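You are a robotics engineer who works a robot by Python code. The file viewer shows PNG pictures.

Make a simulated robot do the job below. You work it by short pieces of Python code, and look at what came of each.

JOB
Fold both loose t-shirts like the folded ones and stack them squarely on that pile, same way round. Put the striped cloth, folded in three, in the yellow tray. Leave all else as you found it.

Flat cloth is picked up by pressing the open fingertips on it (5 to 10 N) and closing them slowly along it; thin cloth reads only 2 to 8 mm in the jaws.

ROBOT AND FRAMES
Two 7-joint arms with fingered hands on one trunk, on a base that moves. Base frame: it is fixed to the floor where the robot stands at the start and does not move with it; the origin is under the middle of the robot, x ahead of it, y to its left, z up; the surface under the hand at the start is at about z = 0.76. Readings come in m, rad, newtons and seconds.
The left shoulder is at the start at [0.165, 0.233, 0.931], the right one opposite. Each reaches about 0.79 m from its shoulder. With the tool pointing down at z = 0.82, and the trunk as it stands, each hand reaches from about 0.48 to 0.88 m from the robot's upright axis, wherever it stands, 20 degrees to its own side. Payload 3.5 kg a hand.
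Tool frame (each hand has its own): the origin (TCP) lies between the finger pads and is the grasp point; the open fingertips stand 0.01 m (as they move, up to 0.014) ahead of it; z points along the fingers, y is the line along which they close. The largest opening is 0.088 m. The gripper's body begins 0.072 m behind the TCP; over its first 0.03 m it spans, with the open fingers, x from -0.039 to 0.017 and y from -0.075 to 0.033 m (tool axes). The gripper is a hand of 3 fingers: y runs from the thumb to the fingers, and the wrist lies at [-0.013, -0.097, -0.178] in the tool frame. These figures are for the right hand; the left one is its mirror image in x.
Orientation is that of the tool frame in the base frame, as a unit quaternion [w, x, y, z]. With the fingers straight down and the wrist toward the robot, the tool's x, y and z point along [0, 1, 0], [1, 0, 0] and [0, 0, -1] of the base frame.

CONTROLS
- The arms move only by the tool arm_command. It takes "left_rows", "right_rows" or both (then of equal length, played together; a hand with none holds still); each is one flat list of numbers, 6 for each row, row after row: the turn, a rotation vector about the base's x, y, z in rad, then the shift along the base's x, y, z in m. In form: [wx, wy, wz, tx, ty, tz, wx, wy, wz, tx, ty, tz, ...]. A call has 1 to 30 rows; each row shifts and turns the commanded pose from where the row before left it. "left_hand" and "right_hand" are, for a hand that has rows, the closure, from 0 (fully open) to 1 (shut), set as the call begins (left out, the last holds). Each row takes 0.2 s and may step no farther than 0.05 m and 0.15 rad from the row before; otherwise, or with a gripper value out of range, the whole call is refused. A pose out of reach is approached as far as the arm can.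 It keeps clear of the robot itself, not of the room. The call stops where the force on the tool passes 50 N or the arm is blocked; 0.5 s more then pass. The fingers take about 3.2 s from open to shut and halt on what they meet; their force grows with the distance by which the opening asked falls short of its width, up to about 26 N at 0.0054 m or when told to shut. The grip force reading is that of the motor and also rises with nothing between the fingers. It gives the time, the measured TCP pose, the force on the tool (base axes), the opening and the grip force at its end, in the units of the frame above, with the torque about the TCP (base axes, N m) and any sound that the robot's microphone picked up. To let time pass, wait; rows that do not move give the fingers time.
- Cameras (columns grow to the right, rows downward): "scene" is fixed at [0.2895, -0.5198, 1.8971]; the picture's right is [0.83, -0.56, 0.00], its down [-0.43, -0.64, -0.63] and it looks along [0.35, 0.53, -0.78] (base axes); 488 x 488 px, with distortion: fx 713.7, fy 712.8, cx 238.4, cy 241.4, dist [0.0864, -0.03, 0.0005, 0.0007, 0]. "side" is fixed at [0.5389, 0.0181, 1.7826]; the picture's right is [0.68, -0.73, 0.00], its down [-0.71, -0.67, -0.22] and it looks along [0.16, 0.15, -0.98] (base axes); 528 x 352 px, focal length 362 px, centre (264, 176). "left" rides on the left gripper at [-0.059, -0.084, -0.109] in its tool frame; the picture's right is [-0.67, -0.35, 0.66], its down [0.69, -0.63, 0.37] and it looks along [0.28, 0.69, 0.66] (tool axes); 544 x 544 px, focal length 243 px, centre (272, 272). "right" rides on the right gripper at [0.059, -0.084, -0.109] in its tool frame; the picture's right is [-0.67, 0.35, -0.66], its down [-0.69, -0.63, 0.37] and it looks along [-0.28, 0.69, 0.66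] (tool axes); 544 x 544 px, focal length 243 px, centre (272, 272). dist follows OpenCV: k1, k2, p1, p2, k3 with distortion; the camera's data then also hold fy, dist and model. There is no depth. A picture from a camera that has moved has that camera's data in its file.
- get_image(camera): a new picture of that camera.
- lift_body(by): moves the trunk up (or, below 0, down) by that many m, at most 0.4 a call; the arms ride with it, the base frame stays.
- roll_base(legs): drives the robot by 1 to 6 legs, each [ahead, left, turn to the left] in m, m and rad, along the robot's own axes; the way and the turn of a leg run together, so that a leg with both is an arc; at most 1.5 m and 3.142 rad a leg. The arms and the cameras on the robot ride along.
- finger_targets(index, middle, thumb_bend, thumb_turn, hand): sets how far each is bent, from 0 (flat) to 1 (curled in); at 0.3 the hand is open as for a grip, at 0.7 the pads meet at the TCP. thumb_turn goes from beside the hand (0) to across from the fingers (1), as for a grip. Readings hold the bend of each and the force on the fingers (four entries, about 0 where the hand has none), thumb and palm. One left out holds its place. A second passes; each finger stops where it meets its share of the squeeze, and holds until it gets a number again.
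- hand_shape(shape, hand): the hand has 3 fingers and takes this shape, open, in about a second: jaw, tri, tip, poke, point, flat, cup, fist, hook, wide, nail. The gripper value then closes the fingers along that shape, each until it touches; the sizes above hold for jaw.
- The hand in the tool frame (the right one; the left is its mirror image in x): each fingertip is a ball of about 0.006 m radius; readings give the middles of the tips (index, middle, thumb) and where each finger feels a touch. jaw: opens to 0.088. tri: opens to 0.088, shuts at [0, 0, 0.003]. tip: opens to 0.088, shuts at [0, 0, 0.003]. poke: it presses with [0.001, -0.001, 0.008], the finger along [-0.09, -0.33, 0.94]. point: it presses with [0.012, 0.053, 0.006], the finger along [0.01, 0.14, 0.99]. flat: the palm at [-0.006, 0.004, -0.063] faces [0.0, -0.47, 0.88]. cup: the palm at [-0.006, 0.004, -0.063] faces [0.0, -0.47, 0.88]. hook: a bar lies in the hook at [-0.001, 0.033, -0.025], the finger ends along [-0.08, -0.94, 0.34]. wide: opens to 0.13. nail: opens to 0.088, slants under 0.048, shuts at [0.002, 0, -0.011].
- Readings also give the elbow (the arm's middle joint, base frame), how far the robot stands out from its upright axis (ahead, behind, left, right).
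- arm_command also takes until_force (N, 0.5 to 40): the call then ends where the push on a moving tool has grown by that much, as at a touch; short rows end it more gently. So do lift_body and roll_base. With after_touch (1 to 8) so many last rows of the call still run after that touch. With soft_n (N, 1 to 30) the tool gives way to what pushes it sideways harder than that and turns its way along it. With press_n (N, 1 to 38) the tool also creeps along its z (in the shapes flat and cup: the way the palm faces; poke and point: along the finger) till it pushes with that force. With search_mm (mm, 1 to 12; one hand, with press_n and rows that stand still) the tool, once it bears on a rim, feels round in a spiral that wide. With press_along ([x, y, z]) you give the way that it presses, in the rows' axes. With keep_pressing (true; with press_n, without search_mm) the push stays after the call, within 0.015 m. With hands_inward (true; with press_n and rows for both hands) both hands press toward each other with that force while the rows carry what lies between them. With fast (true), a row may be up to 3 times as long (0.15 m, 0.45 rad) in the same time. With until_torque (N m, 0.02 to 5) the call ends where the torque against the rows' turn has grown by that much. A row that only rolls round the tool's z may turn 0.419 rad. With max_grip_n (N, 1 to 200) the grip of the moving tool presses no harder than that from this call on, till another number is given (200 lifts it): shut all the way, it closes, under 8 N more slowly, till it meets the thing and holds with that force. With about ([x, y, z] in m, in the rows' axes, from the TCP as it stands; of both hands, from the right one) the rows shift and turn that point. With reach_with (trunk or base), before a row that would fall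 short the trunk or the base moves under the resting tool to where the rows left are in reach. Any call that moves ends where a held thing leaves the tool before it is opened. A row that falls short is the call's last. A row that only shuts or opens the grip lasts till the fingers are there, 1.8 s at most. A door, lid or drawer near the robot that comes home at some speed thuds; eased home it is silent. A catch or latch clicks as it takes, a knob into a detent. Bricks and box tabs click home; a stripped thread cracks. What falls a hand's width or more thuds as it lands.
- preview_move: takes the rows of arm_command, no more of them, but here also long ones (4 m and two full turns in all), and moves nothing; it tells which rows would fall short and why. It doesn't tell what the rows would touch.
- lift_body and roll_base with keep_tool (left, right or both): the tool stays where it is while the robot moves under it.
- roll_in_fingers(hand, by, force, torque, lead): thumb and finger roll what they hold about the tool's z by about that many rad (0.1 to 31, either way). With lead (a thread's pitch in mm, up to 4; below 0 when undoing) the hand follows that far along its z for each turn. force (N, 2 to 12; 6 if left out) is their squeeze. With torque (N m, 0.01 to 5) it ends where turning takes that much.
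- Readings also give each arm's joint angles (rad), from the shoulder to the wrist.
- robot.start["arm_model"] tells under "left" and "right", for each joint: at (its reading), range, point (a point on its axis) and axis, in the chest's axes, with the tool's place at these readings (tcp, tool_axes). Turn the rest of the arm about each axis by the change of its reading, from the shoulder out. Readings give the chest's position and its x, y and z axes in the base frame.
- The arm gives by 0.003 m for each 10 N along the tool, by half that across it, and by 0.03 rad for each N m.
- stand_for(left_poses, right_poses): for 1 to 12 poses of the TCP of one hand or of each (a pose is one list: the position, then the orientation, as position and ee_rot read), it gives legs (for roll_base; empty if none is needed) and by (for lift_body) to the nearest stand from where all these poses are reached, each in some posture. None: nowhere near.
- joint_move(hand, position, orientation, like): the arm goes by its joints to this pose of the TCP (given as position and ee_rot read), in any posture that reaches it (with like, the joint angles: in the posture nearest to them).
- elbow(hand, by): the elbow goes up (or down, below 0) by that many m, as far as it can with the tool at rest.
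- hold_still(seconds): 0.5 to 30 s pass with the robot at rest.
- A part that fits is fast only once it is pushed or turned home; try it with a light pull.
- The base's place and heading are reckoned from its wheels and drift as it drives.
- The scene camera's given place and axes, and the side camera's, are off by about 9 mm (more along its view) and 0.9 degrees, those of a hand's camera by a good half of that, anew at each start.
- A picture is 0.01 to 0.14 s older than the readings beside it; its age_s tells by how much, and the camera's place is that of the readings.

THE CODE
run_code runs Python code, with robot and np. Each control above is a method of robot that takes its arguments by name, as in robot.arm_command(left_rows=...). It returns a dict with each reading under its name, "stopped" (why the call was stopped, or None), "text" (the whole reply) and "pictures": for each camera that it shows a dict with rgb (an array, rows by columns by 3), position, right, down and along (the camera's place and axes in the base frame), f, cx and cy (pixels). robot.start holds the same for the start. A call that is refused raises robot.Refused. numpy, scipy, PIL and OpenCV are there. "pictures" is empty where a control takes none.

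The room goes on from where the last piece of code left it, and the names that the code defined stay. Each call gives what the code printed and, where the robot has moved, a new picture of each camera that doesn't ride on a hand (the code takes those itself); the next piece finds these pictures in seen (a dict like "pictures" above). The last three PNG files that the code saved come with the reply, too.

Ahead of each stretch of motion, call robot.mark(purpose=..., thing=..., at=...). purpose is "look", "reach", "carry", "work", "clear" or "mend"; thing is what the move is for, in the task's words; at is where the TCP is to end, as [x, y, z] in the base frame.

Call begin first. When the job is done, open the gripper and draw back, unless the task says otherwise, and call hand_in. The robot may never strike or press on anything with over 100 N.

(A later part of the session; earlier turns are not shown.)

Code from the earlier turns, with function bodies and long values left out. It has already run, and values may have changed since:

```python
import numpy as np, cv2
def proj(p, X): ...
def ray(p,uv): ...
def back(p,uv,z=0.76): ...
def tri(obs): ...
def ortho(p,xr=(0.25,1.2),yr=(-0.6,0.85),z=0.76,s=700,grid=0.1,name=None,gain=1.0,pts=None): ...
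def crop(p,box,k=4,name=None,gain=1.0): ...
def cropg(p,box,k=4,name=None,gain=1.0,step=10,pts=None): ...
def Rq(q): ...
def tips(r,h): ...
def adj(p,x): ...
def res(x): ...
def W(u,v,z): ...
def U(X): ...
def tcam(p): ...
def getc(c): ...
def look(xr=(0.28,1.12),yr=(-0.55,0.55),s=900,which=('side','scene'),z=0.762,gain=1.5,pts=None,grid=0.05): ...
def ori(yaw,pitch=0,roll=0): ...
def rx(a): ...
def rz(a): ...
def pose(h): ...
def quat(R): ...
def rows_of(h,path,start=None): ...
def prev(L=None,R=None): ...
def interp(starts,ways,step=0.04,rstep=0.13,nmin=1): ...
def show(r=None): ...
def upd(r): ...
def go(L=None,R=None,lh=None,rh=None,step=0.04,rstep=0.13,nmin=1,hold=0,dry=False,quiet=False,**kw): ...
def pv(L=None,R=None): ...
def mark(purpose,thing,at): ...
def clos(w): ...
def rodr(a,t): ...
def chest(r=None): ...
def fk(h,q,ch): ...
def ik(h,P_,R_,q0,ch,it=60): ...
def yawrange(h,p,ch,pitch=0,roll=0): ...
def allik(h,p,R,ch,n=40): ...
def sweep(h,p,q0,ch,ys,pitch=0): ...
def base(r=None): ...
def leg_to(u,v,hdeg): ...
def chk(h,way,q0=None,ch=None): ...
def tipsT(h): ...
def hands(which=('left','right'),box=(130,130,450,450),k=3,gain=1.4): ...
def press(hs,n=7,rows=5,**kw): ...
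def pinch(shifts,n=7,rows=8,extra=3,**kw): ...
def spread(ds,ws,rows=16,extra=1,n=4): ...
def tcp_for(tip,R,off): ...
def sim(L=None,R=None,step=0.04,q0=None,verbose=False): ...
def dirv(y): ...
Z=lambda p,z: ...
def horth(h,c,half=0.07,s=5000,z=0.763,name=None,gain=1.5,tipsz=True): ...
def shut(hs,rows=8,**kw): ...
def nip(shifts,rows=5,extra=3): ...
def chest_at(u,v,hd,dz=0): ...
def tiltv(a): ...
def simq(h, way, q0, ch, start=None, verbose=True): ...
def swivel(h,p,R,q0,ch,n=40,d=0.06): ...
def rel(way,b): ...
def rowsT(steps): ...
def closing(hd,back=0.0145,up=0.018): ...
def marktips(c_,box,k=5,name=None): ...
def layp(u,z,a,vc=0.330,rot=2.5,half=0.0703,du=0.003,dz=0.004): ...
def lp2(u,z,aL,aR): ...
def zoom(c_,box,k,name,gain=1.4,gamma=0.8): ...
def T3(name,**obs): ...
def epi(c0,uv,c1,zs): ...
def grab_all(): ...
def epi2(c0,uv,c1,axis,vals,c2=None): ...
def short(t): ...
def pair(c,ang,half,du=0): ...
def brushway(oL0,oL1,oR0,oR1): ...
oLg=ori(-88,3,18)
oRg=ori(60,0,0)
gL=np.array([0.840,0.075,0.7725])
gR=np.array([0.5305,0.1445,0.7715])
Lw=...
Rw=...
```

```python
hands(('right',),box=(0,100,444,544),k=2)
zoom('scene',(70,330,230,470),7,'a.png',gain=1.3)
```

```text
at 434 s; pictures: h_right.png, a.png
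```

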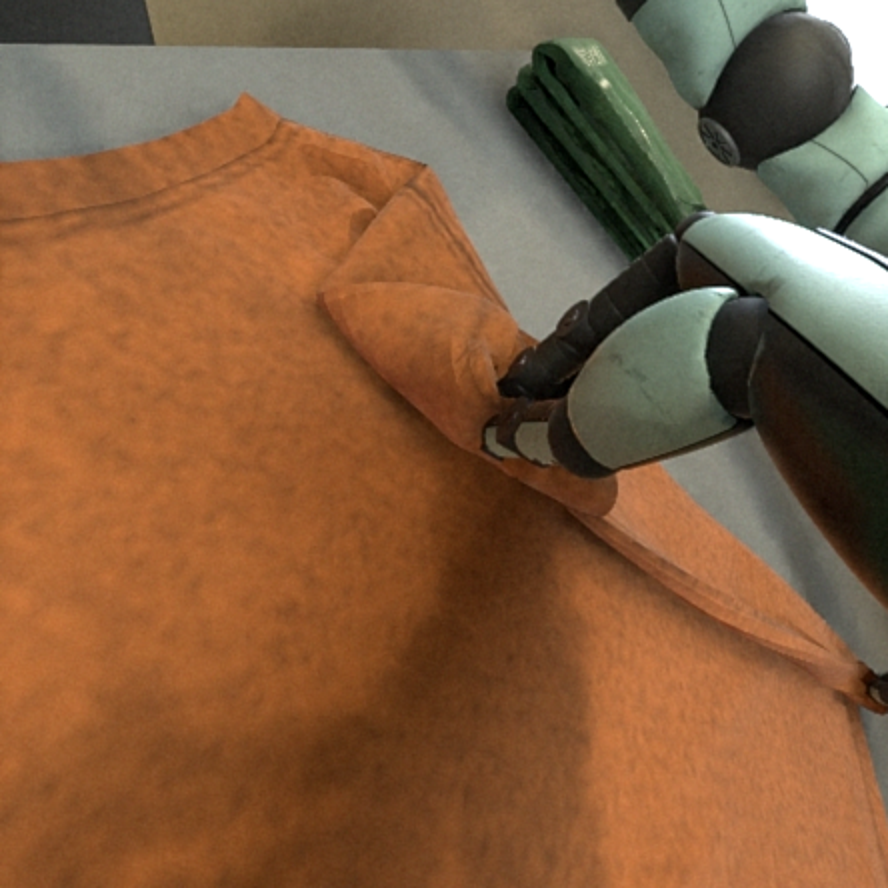

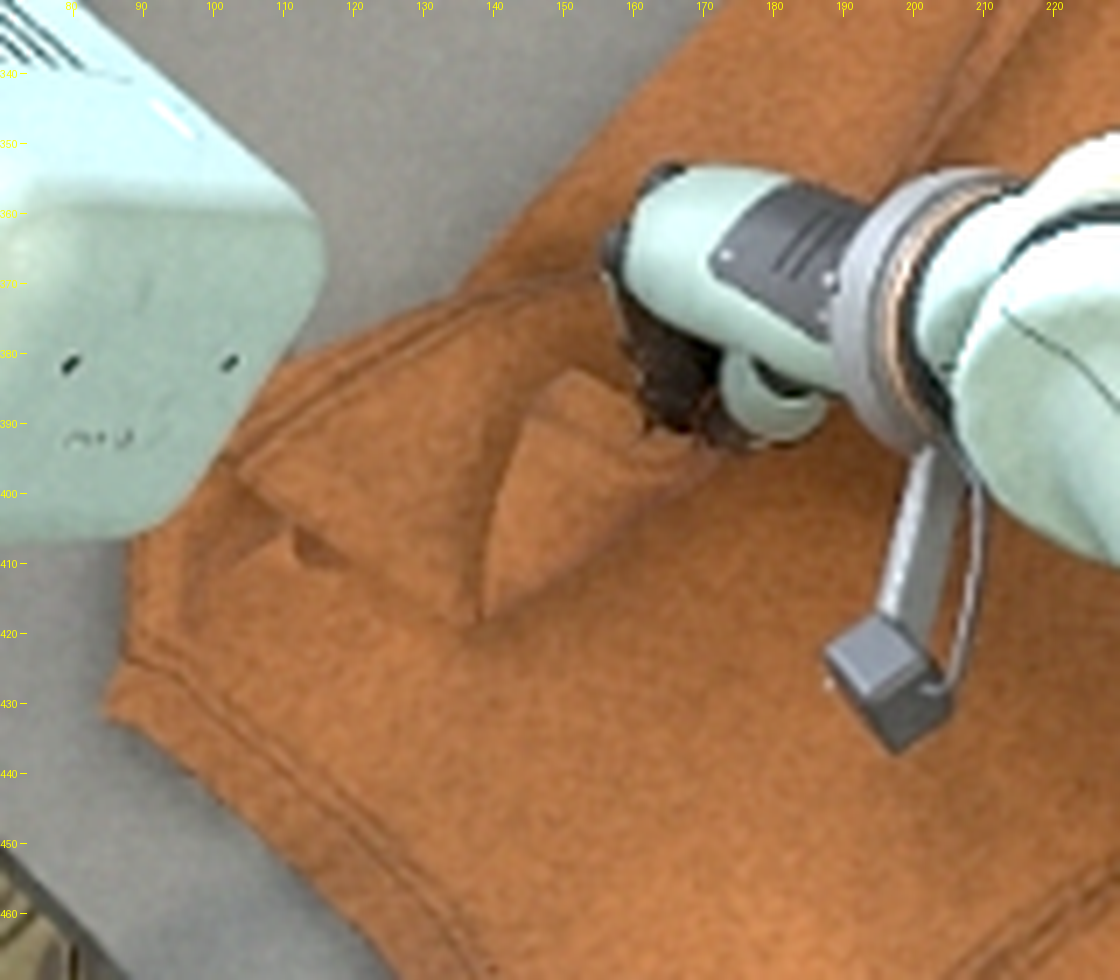

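```python
grab_all()
T3('shoulder pt',scene=(103.5,396),right=(208,196))
T3('turnback',scene=(138,418),right=(161,246))
T3('pleat',scene=(112,408),right=(180,208))
T3('collar tip',scene=(85,432),right=(123,147))
zoom('right',(110,130,290,350),6,'a.png',gain=1.5)
zoom('side',(200,220,300,310),11,'b.png',gain=1.5)
```

```text
shoulder pt [ 0.45   -0.0116  0.7846] [0.0012 0.0012]
turnback [ 0.4635 -0.0834  0.7797] [0.0001 0.0001]
pleat [ 0.4466 -0.0353  0.7741] [0.0005 0.0005]
collar tip [ 0.3892 -0.0347  0.7731] [0.0008 0.0008]
at 434 s; pictures: a.png, b.png
```

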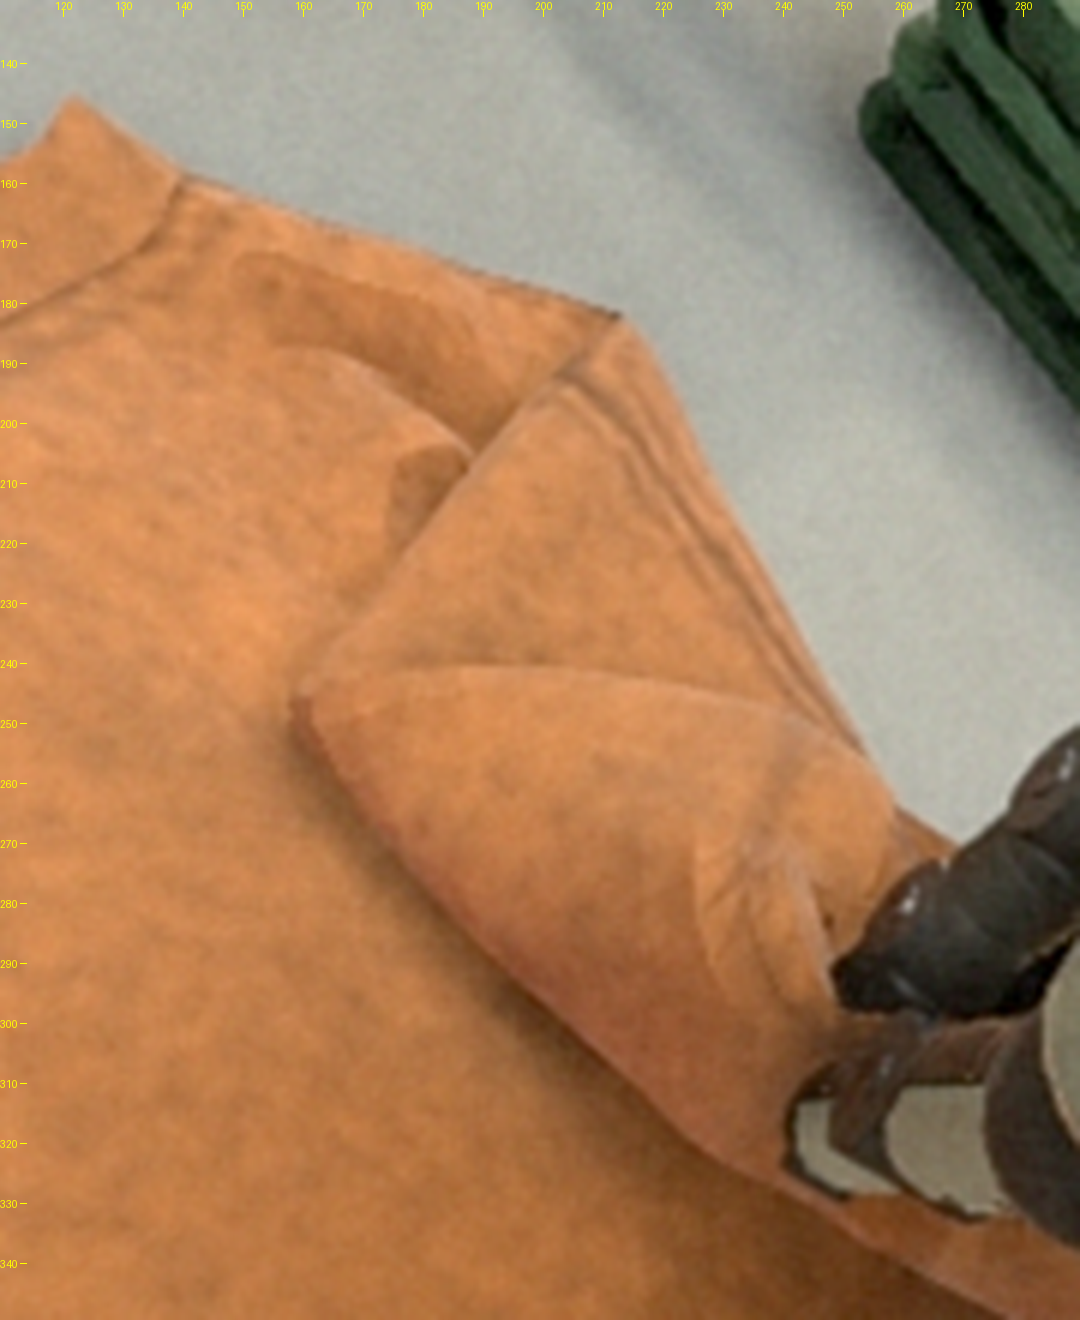

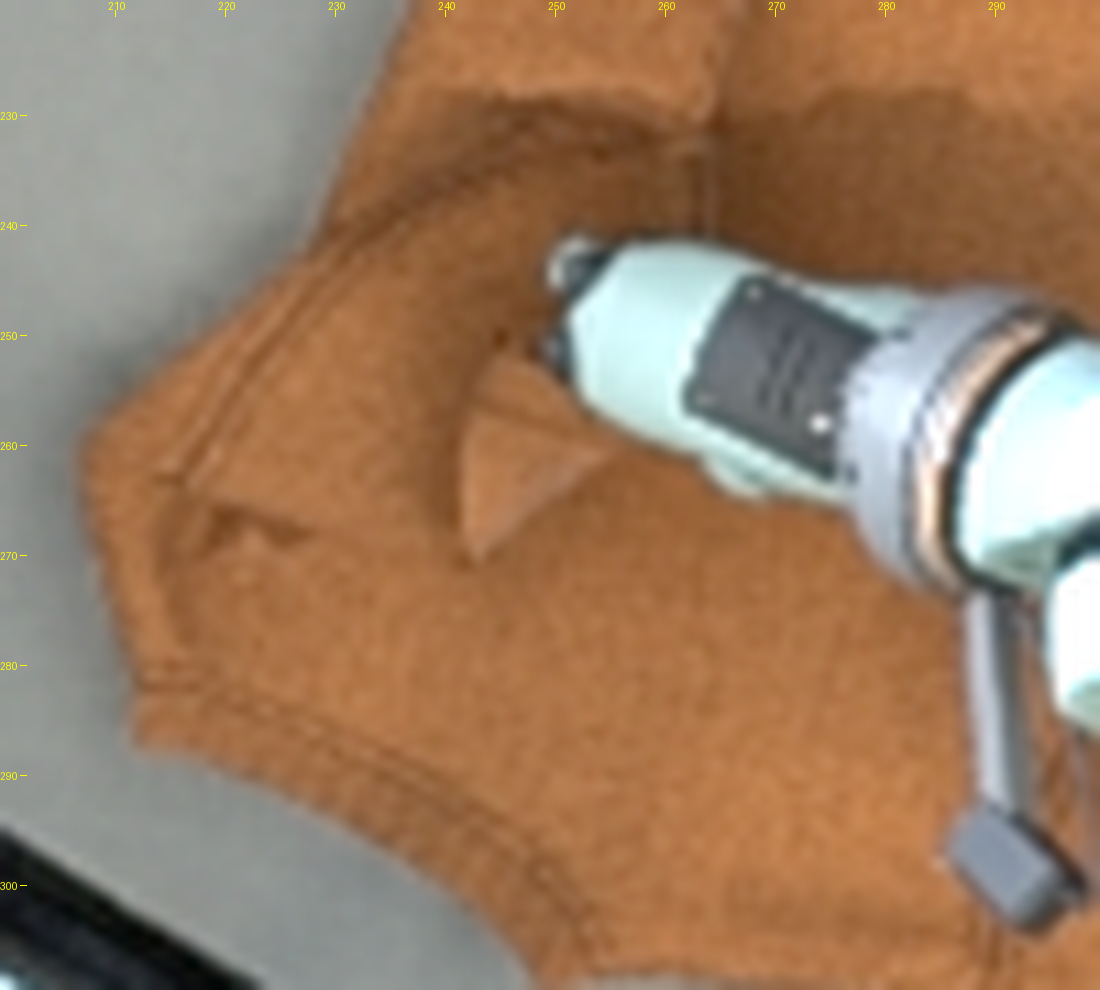

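```python
go(L=[((0.844,-0.026,0.791),ori(-88,-17,22)),((0.844,-0.034,0.784),ori(-88,-18,22))],R=[((0.524,-0.10,0.797),ori(96,16,0)),((0.522,-0.106,0.784),ori(96,18,0))],step=0.01)
mark('clear','orange t-shirt sleeve',(0.515,-0.14,0.79))
go(R=[((0.521,-0.119,0.784),ori(96,14,0))],rh=clos(0.026),nmin=5,hold=1,quiet=True)
go(R=[((0.52,-0.15,0.783),ori(94,6,0)),((0.515,-0.165,0.80),ori(92,2,0)),((0.505,-0.14,0.83),ori(90,0,0))],step=0.014)
look((0.33,0.93),(-0.42,0.25),s=1600,which=('side',))
hands(('right',),box=(0,100,444,544),k=2)
```

```text
t=435.2 stopped=None
 left: p=[ 0.8439 -0.0332  0.7835] F=[-0.3  1.1  1.5] w=0.0000 g=26.2 ff=[0.0, 0.0, 0.1, 0.0, 0.1, 0.1] elb=[0.534 0.153 0.926] q=[ 1.92  0.5  -0.92  0.8   1.74 -1.52 -0.51]
 right: p=[ 0.5225 -0.1064  0.7839] F=[-0.7  0.3  0.7] w=0.0000 g=26.0 ff=[0.0, 0.1, 0.0, 0.0, 0.0, 0.1] elb=[ 0.453 -0.519  0.882] q=[ 1.45  1.14 -0.86  2.19  2.12 -0.98 -0.19] ["left joints allow a turn about the tool's z of: [0.175, -2.443]", "right joints allow a turn about the tool's z of: [1.92, -1.222]", 'stops so far: 1']
t=438.9 stopped=None
 left: p=[ 0.8439 -0.0336  0.7829] F=[-0.5  0.5  1.6] w=0.0000 g=25.8 ff=[0.1, 0.0, 0.0, 0.0, 0.0, 0.1] elb=[0.534 0.152 0.926] q=[ 1.91  0.5  -0.92  0.8   1.74 -1.52 -0.51]
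 right: p=[ 0.5056 -0.1402  0.8304] F=[-0.4 -0.5 -0.3] w=0.0275 g=0.1 ff=[0.0, 0.0, 0.0, 0.1, 0.1, 0.0] elb=[ 0.459 -0.515  0.963] q=[ 1.79  1.23 -0.95  2.27  2.2  -1.27  0.26] ["right joints allow a turn about the tool's z of: [0.873, -0.873]", 'stops so far: 1']
at 439 s; pictures: scene, side, o_side.png, h_right.png
```

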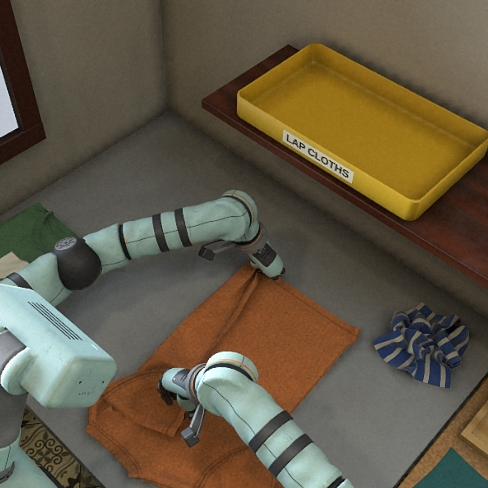

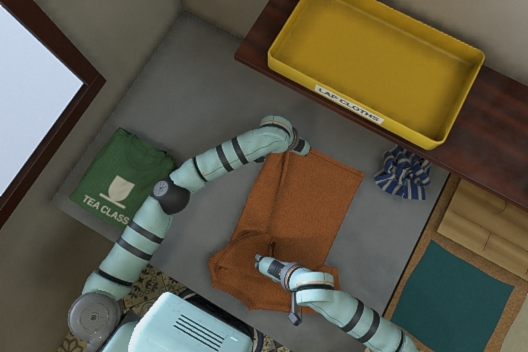

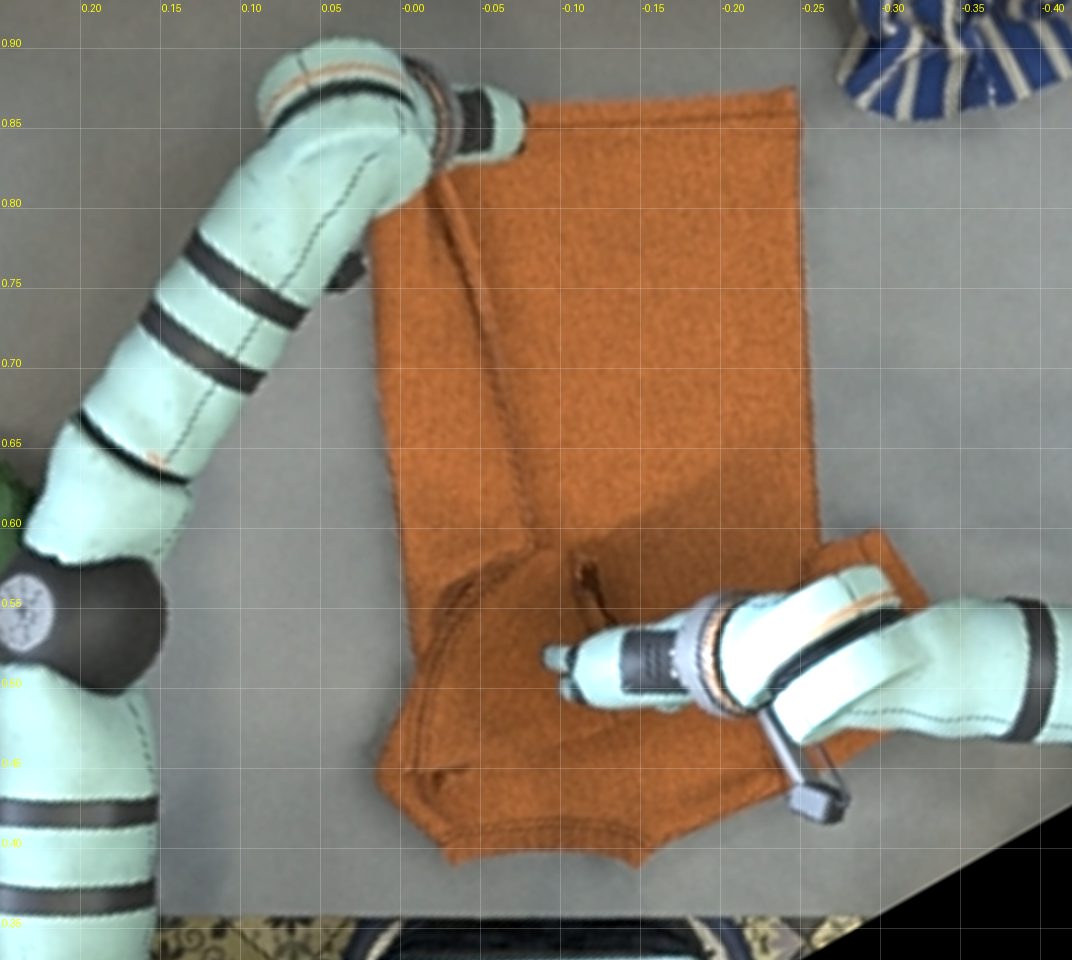

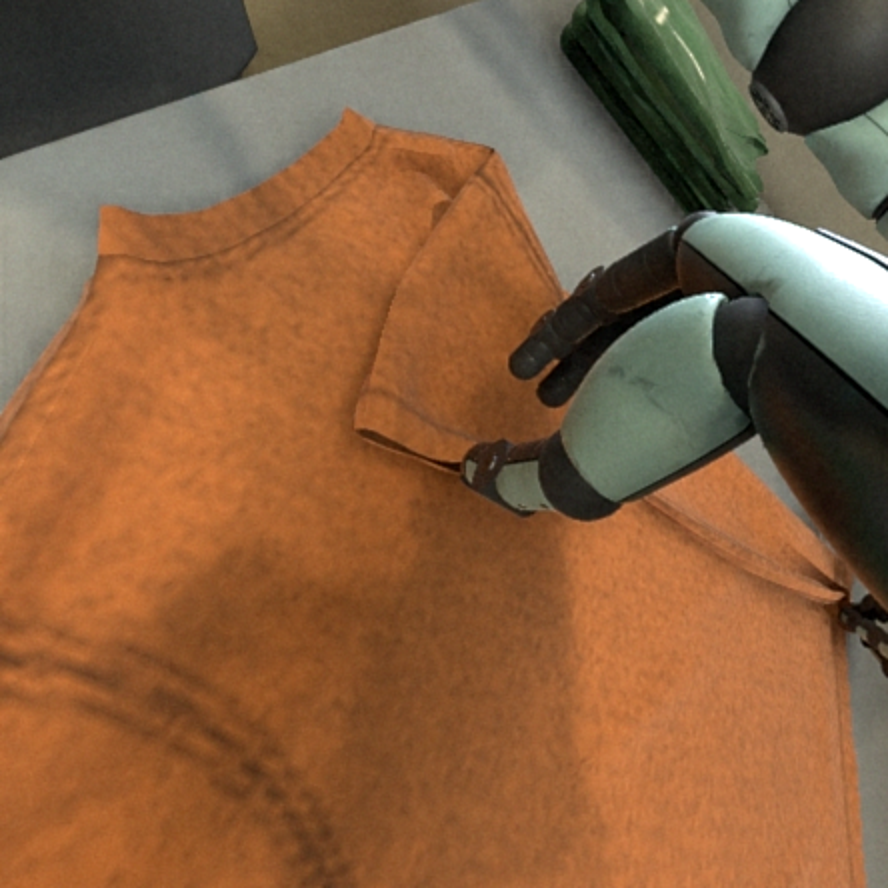

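```python
grab_all()
T3('corner',scene=(181,441),right=(177,315))
horth('right',(0.50,-0.10),half=0.11,s=4000,z=0.768,name='a.png')
zoom('scene',(70,330,230,470),7,'b.png',gain=1.3)
```

```text
corner [ 0.4661 -0.1882  0.8552] [0.0044 0.0044]
at 439 s; pictures: a.png, b.png
```

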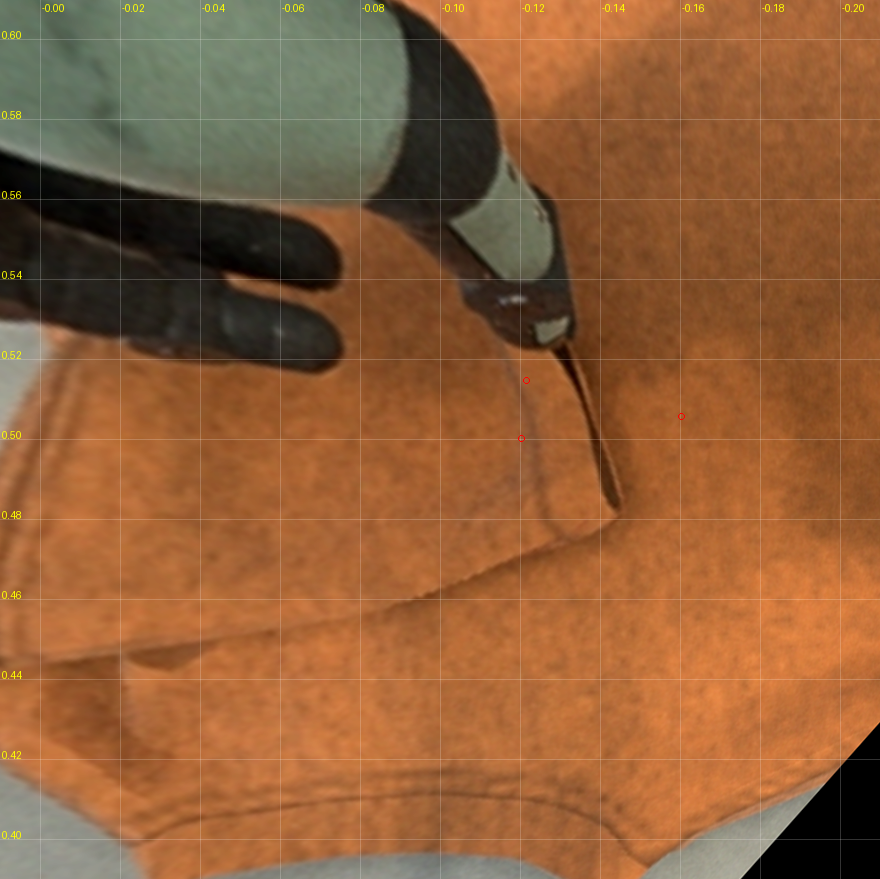

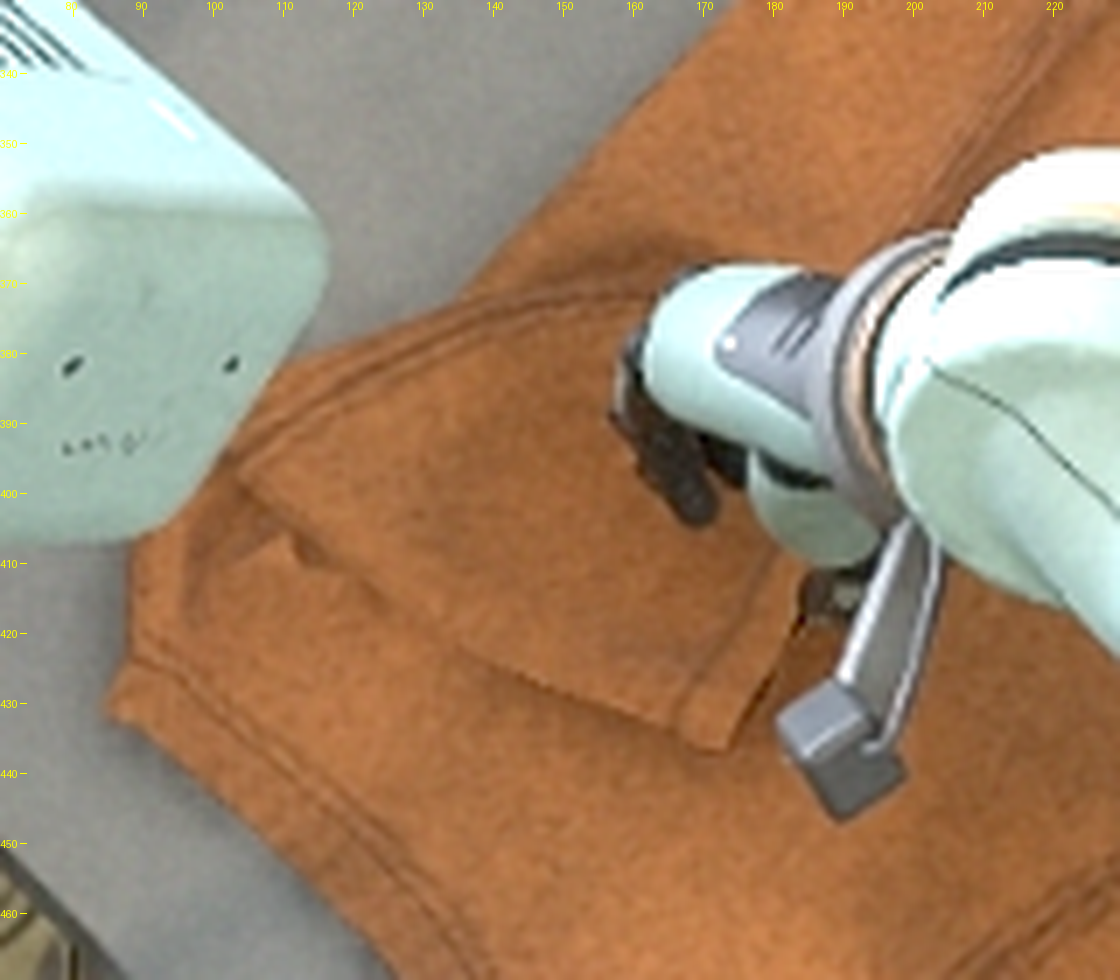

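```python
grab_all()
show()
```

```text
t=438.9 stopped=None
 left: p=[ 0.8439 -0.0336  0.7829] F=[-0.5  0.5  1.6] w=0.0000 g=25.8 ff=[0.1, 0.0, 0.0, 0.0, 0.0, 0.1] elb=[0.534 0.152 0.926] q=[ 1.91  0.5  -0.92  0.8   1.74 -1.52 -0.51]
 right: p=[ 0.5056 -0.1402  0.8304] F=[-0.4 -0.5 -0.3] w=0.0275 g=0.1 ff=[0.0, 0.0, 0.0, 0.1, 0.1, 0.0] elb=[ 0.459 -0.515  0.963] q=[ 1.79  1.23 -0.95  2.27  2.2  -1.27  0.26] ["right joints allow a turn about the tool's z of: [0.873, -0.873]", 'stops so far: 1']
at 439 s; pictures: none, as the robot has not moved
```

```python
look((0.33,0.98),(-0.47,0.2),s=1400)
```

```text
at 439 s; pictures: o_side.png, o_scene.png
```

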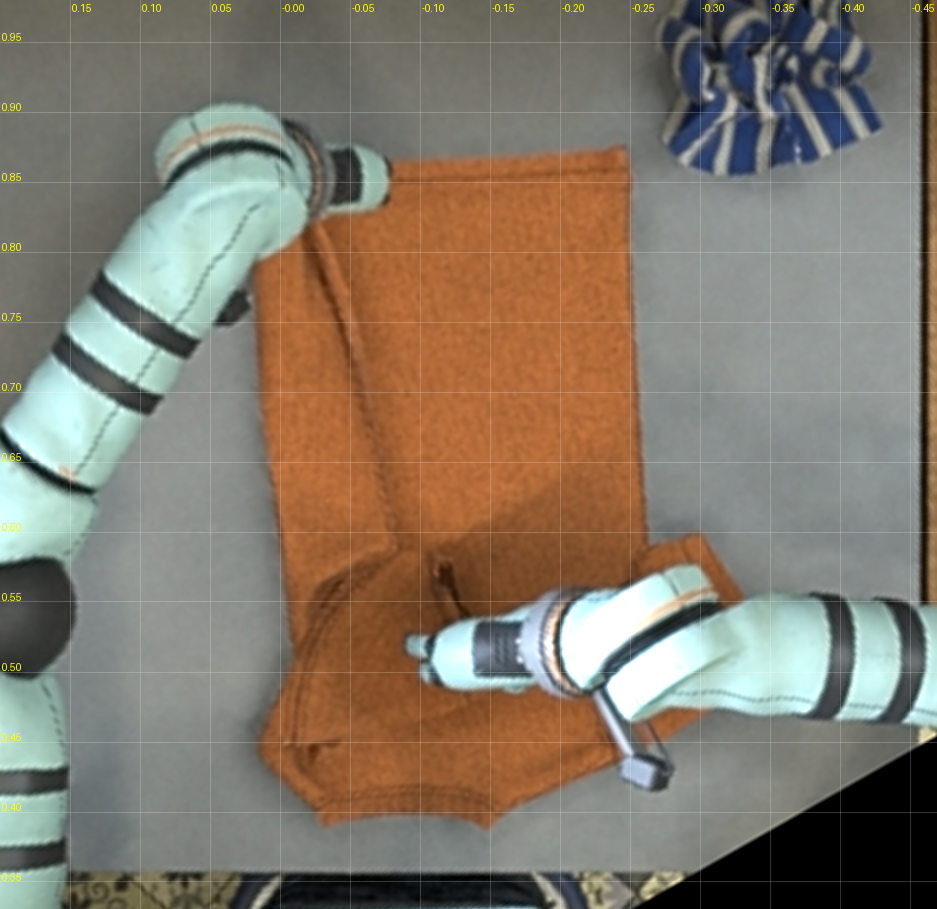

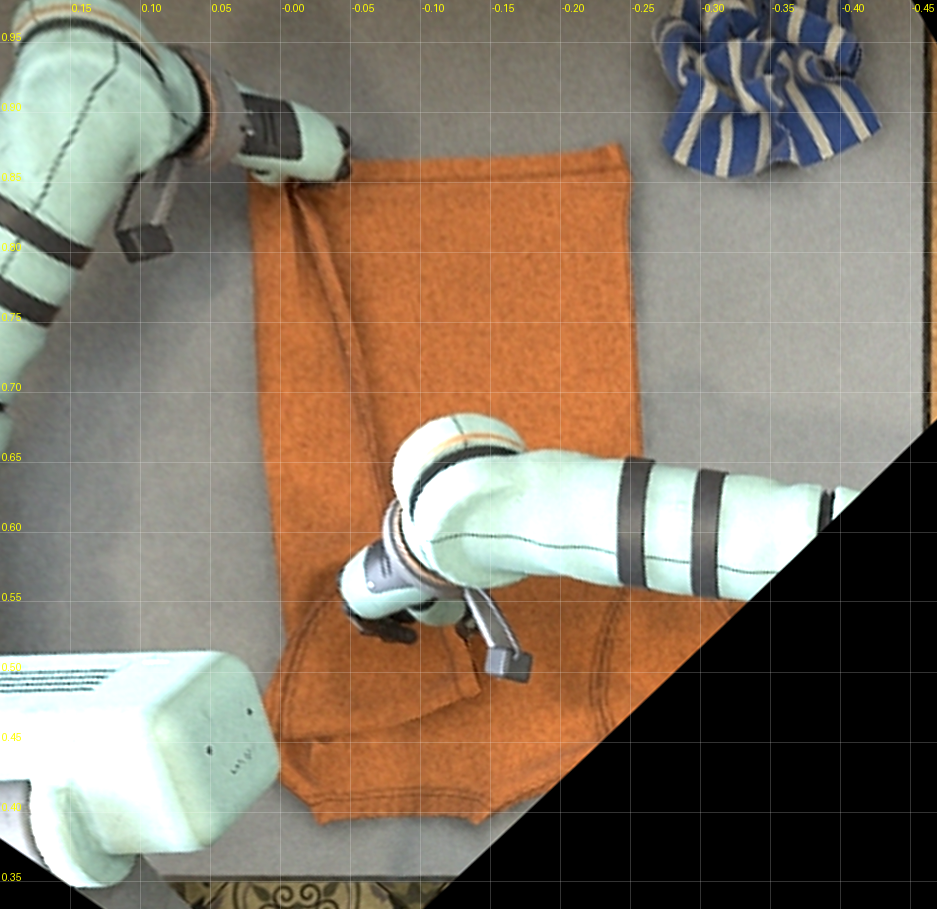

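```python
hands(box=(60,60,500,500),k=2)
```

```text
at 439 s; pictures: h_left.png, h_right.png
```

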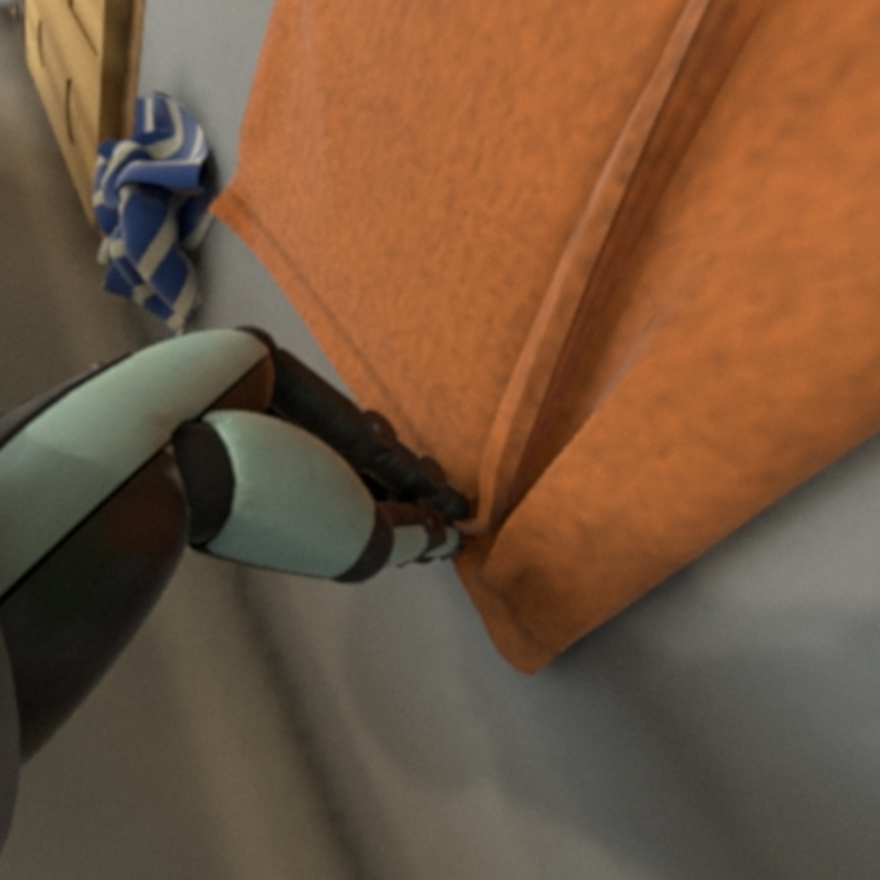

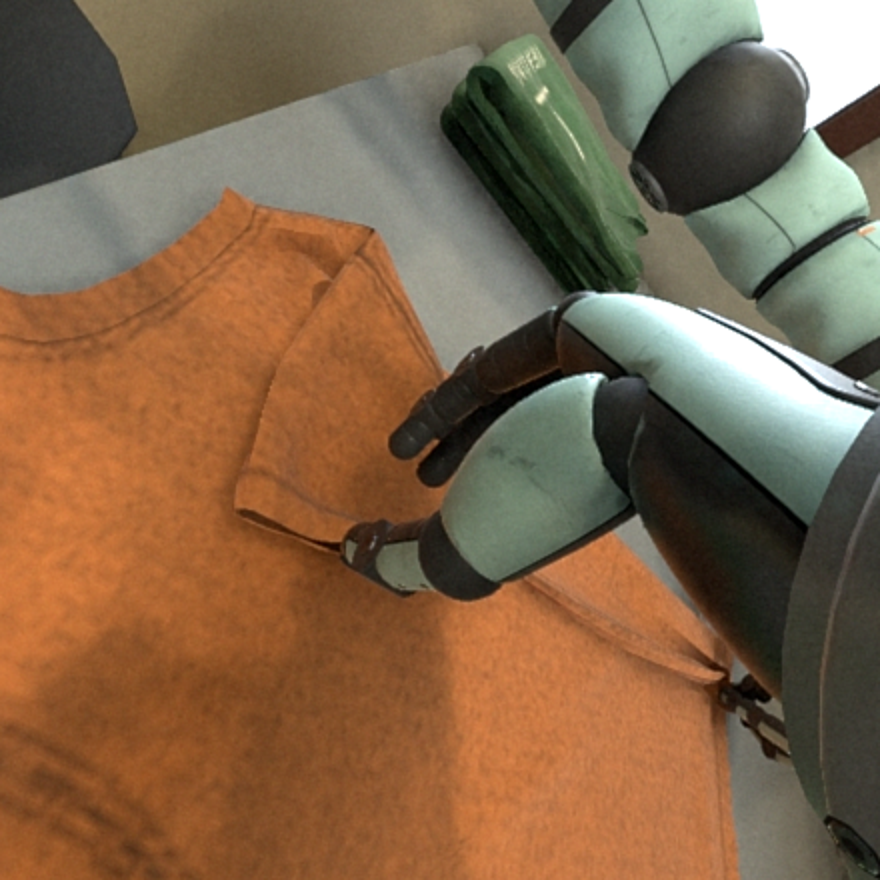

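```python
print(tipsT('left'))
pL,RL=pose('left')
def tipsAt(h,p,R,w):
    m=1 if h=='right' else -1
    a=0.0065+w/2
    offs=np.array([[0.005*m,a,0.003],[-0.009*m,a,0.003],[0,-a,0.003]])
    return np.array(p)+offs@R.T
L=[((0.846,-0.046,0.784),ori(-88,-6,22)),((0.848,-0.066,0.784),ori(-88,8,21)),((0.848,-0.098,0.783),ori(-88,14,20)),((0.835,-0.125,0.815),ori(-86,14,16))]
for p,R_ in L: print(np.round(tipsAt('left',p,R_,0.028),3).tolist())
R=[((0.55,-0.16,0.84),ori(90,0,-2)),((0.66,-0.215,0.845),ori(91,1,-7)),((0.77,-0.24,0.835),ori(92,2,-13)),((0.850,-0.240,0.805),ori(92,3,-18))]
sim(L=L,R=R)
```

```text
[[ 0.8396 -0.0324  0.7779]
 [ 0.8531 -0.0296  0.7847]
 [ 0.8461 -0.0277  0.7822]]
[[0.844, -0.066, 0.777], [0.857, -0.066, 0.783], [0.846, -0.025, 0.783]]
[[0.844, -0.087, 0.782], [0.857, -0.086, 0.787], [0.849, -0.046, 0.779]]
[[0.843, -0.119, 0.783], [0.856, -0.118, 0.788], [0.85, -0.079, 0.776]]
[[0.831, -0.146, 0.816], [0.845, -0.145, 0.819], [0.836, -0.106, 0.807]]
 left: maxerr 0.000 elbow zmin 0.896 v[0.11,0.16] end [0.53 0.11 0.92] wrist zmin 0.93 zmax 0.97 umax 0.80 vmax 0.05 qend [ 1.9   0.36 -0.64  0.53  2.01 -1.36 -0.86] q4[0.49,0.77]
 right: maxerr 0.000 elbow zmin 0.929 v[-0.52,-0.38] end [ 0.53 -0.38  0.93] wrist zmin 0.97 zmax 1.02 umax 0.81 vmax -0.25 qend [ 1.86  0.72 -0.84  0.57  2.32 -1.62 -1.03] q4[0.57,2.19]
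12 rows: every row is in reach
at 439 s; pictures: scene, side
```

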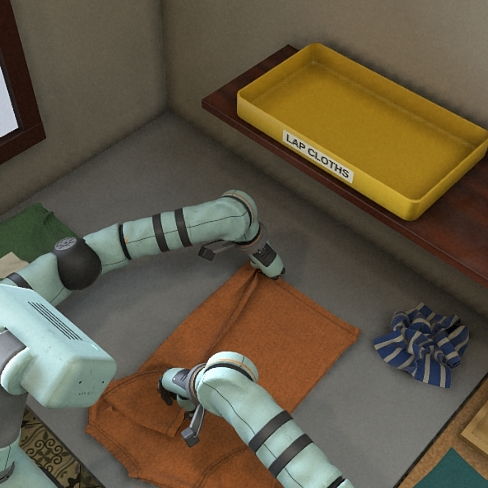

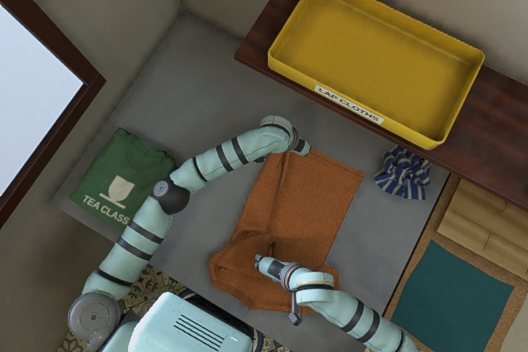

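```python
mark('clear','orange t-shirt, left side fold',(0.835,-0.125,0.815))
L=[((0.845,-0.040,0.784),ori(-88,-12,22)),((0.846,-0.046,0.784),ori(-88,-6,22)),((0.848,-0.066,0.784),ori(-88,8,21)),((0.848,-0.098,0.785),ori(-88,14,20)),((0.835,-0.120,0.815),ori(-86,14,16))]
R=[((0.55,-0.16,0.84),ori(90,0,-2)),((0.63,-0.20,0.845),ori(91,1,-6)),((0.71,-0.228,0.84),ori(91,1,-10)),((0.79,-0.243,0.83),ori(92,2,-14)),((0.850,-0.243,0.803),ori(92,3,-18))]
go(L=L,R=R,lh=clos(0.028),nmin=3)
look((0.33,0.98),(-0.47,0.2),s=1400,which=('scene',))
horth('right',(0.855,-0.235),half=0.06)
horth('left',(0.80,-0.04),half=0.11,s=3500)
```

```text
t=442.9 stopped=None
 left: p=[ 0.8355 -0.1199  0.8152] F=[0.7 0.3 0.8] w=0.0293 g=0.1 ff=[0.0, 0.0, 0.0, 0.0, 0.0, 0.0] elb=[0.534 0.13  0.91 ] q=[ 1.87  0.4  -0.62  0.64  1.98 -1.38 -0.79]
 right: p=[ 0.8497 -0.243   0.8021] F=[0.6 0.1 0.3] w=0.0275 g=0.1 ff=[0.0, 0.1, 0.1, 0.1, 0.0, 0.0] elb=[ 0.526 -0.395  0.928] q=[ 1.85  0.76 -0.83  0.66  2.32 -1.62 -0.99] ["left joints allow a turn about the tool's z of: [0.0, -2.618]", "right joints allow a turn about the tool's z of: [3.142, 0.0]", 'stops so far: 1']
at 443 s; pictures: scene, side, o_scene.png, h_right.png, h_left.png
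```

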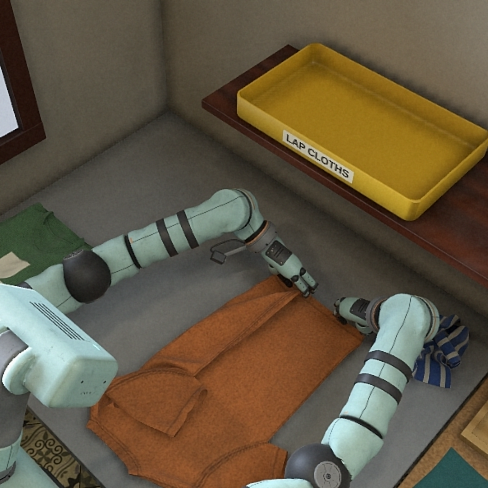

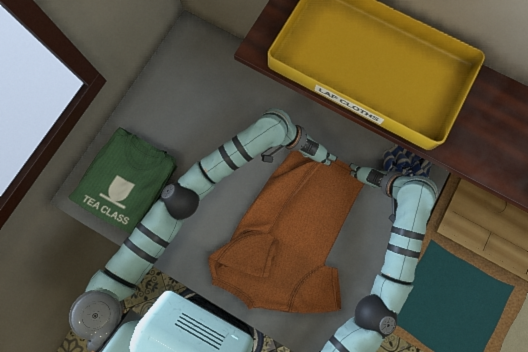

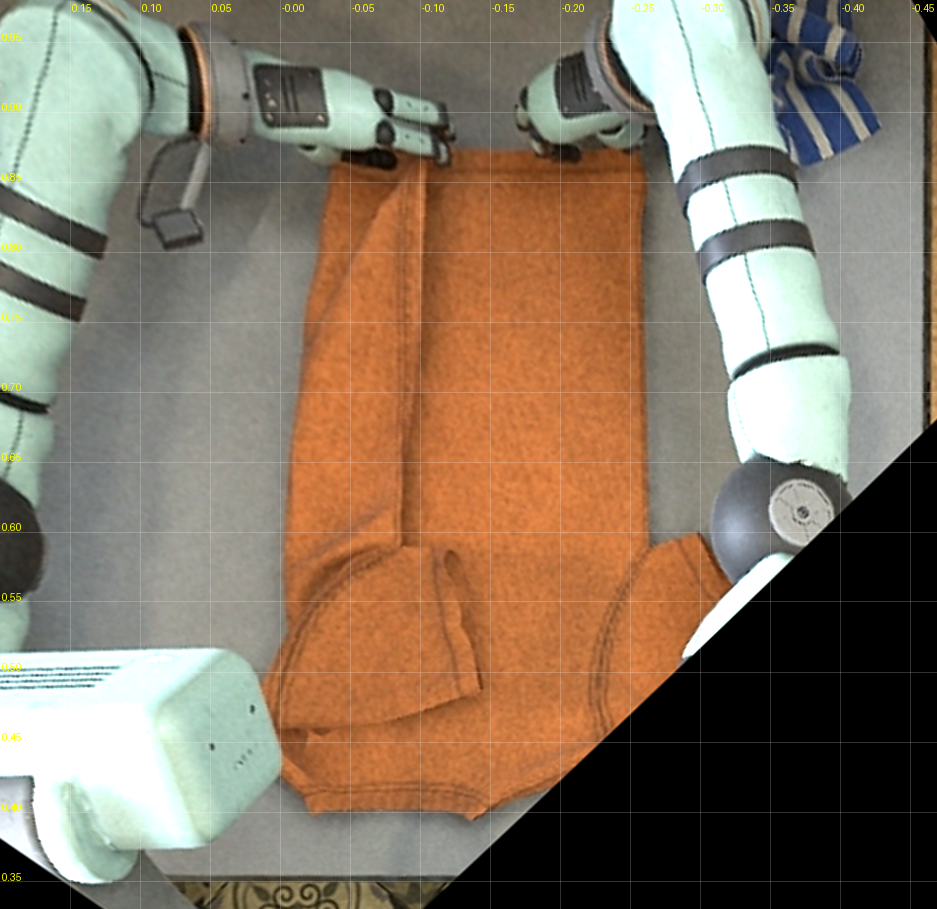

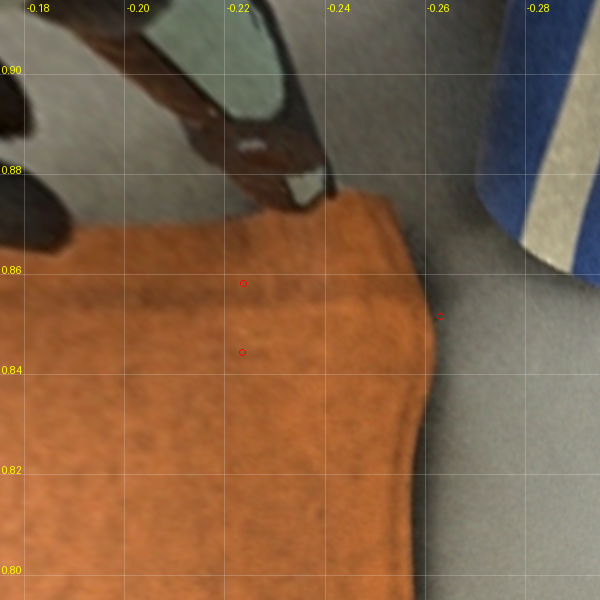

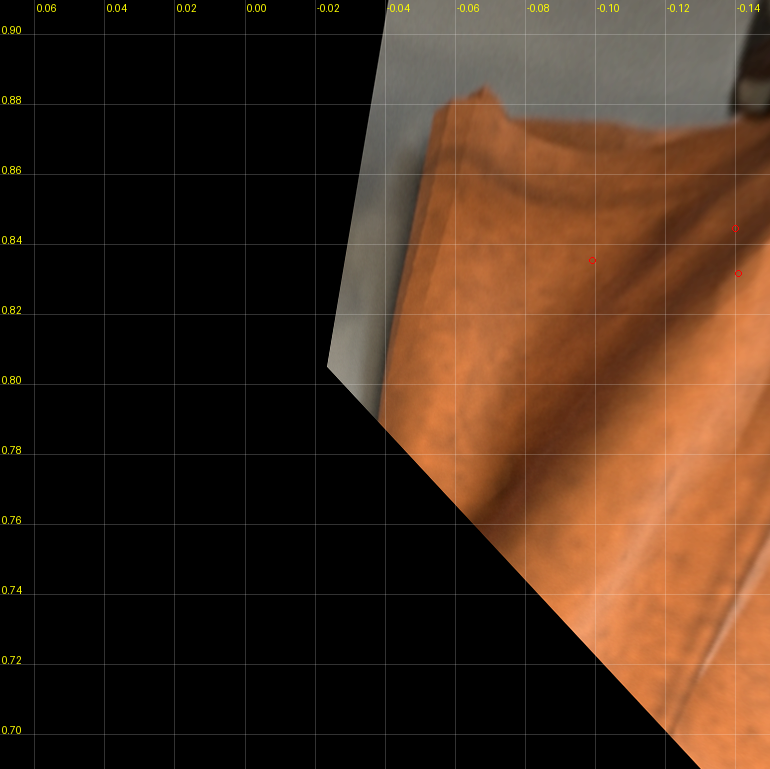

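```python
hands(box=(100,100,460,460),k=3)
zoom('scene',(250,240,370,360),8,'z_scene.png') if False else None
```

```text
at 443 s; pictures: h_left.png, h_right.png
```

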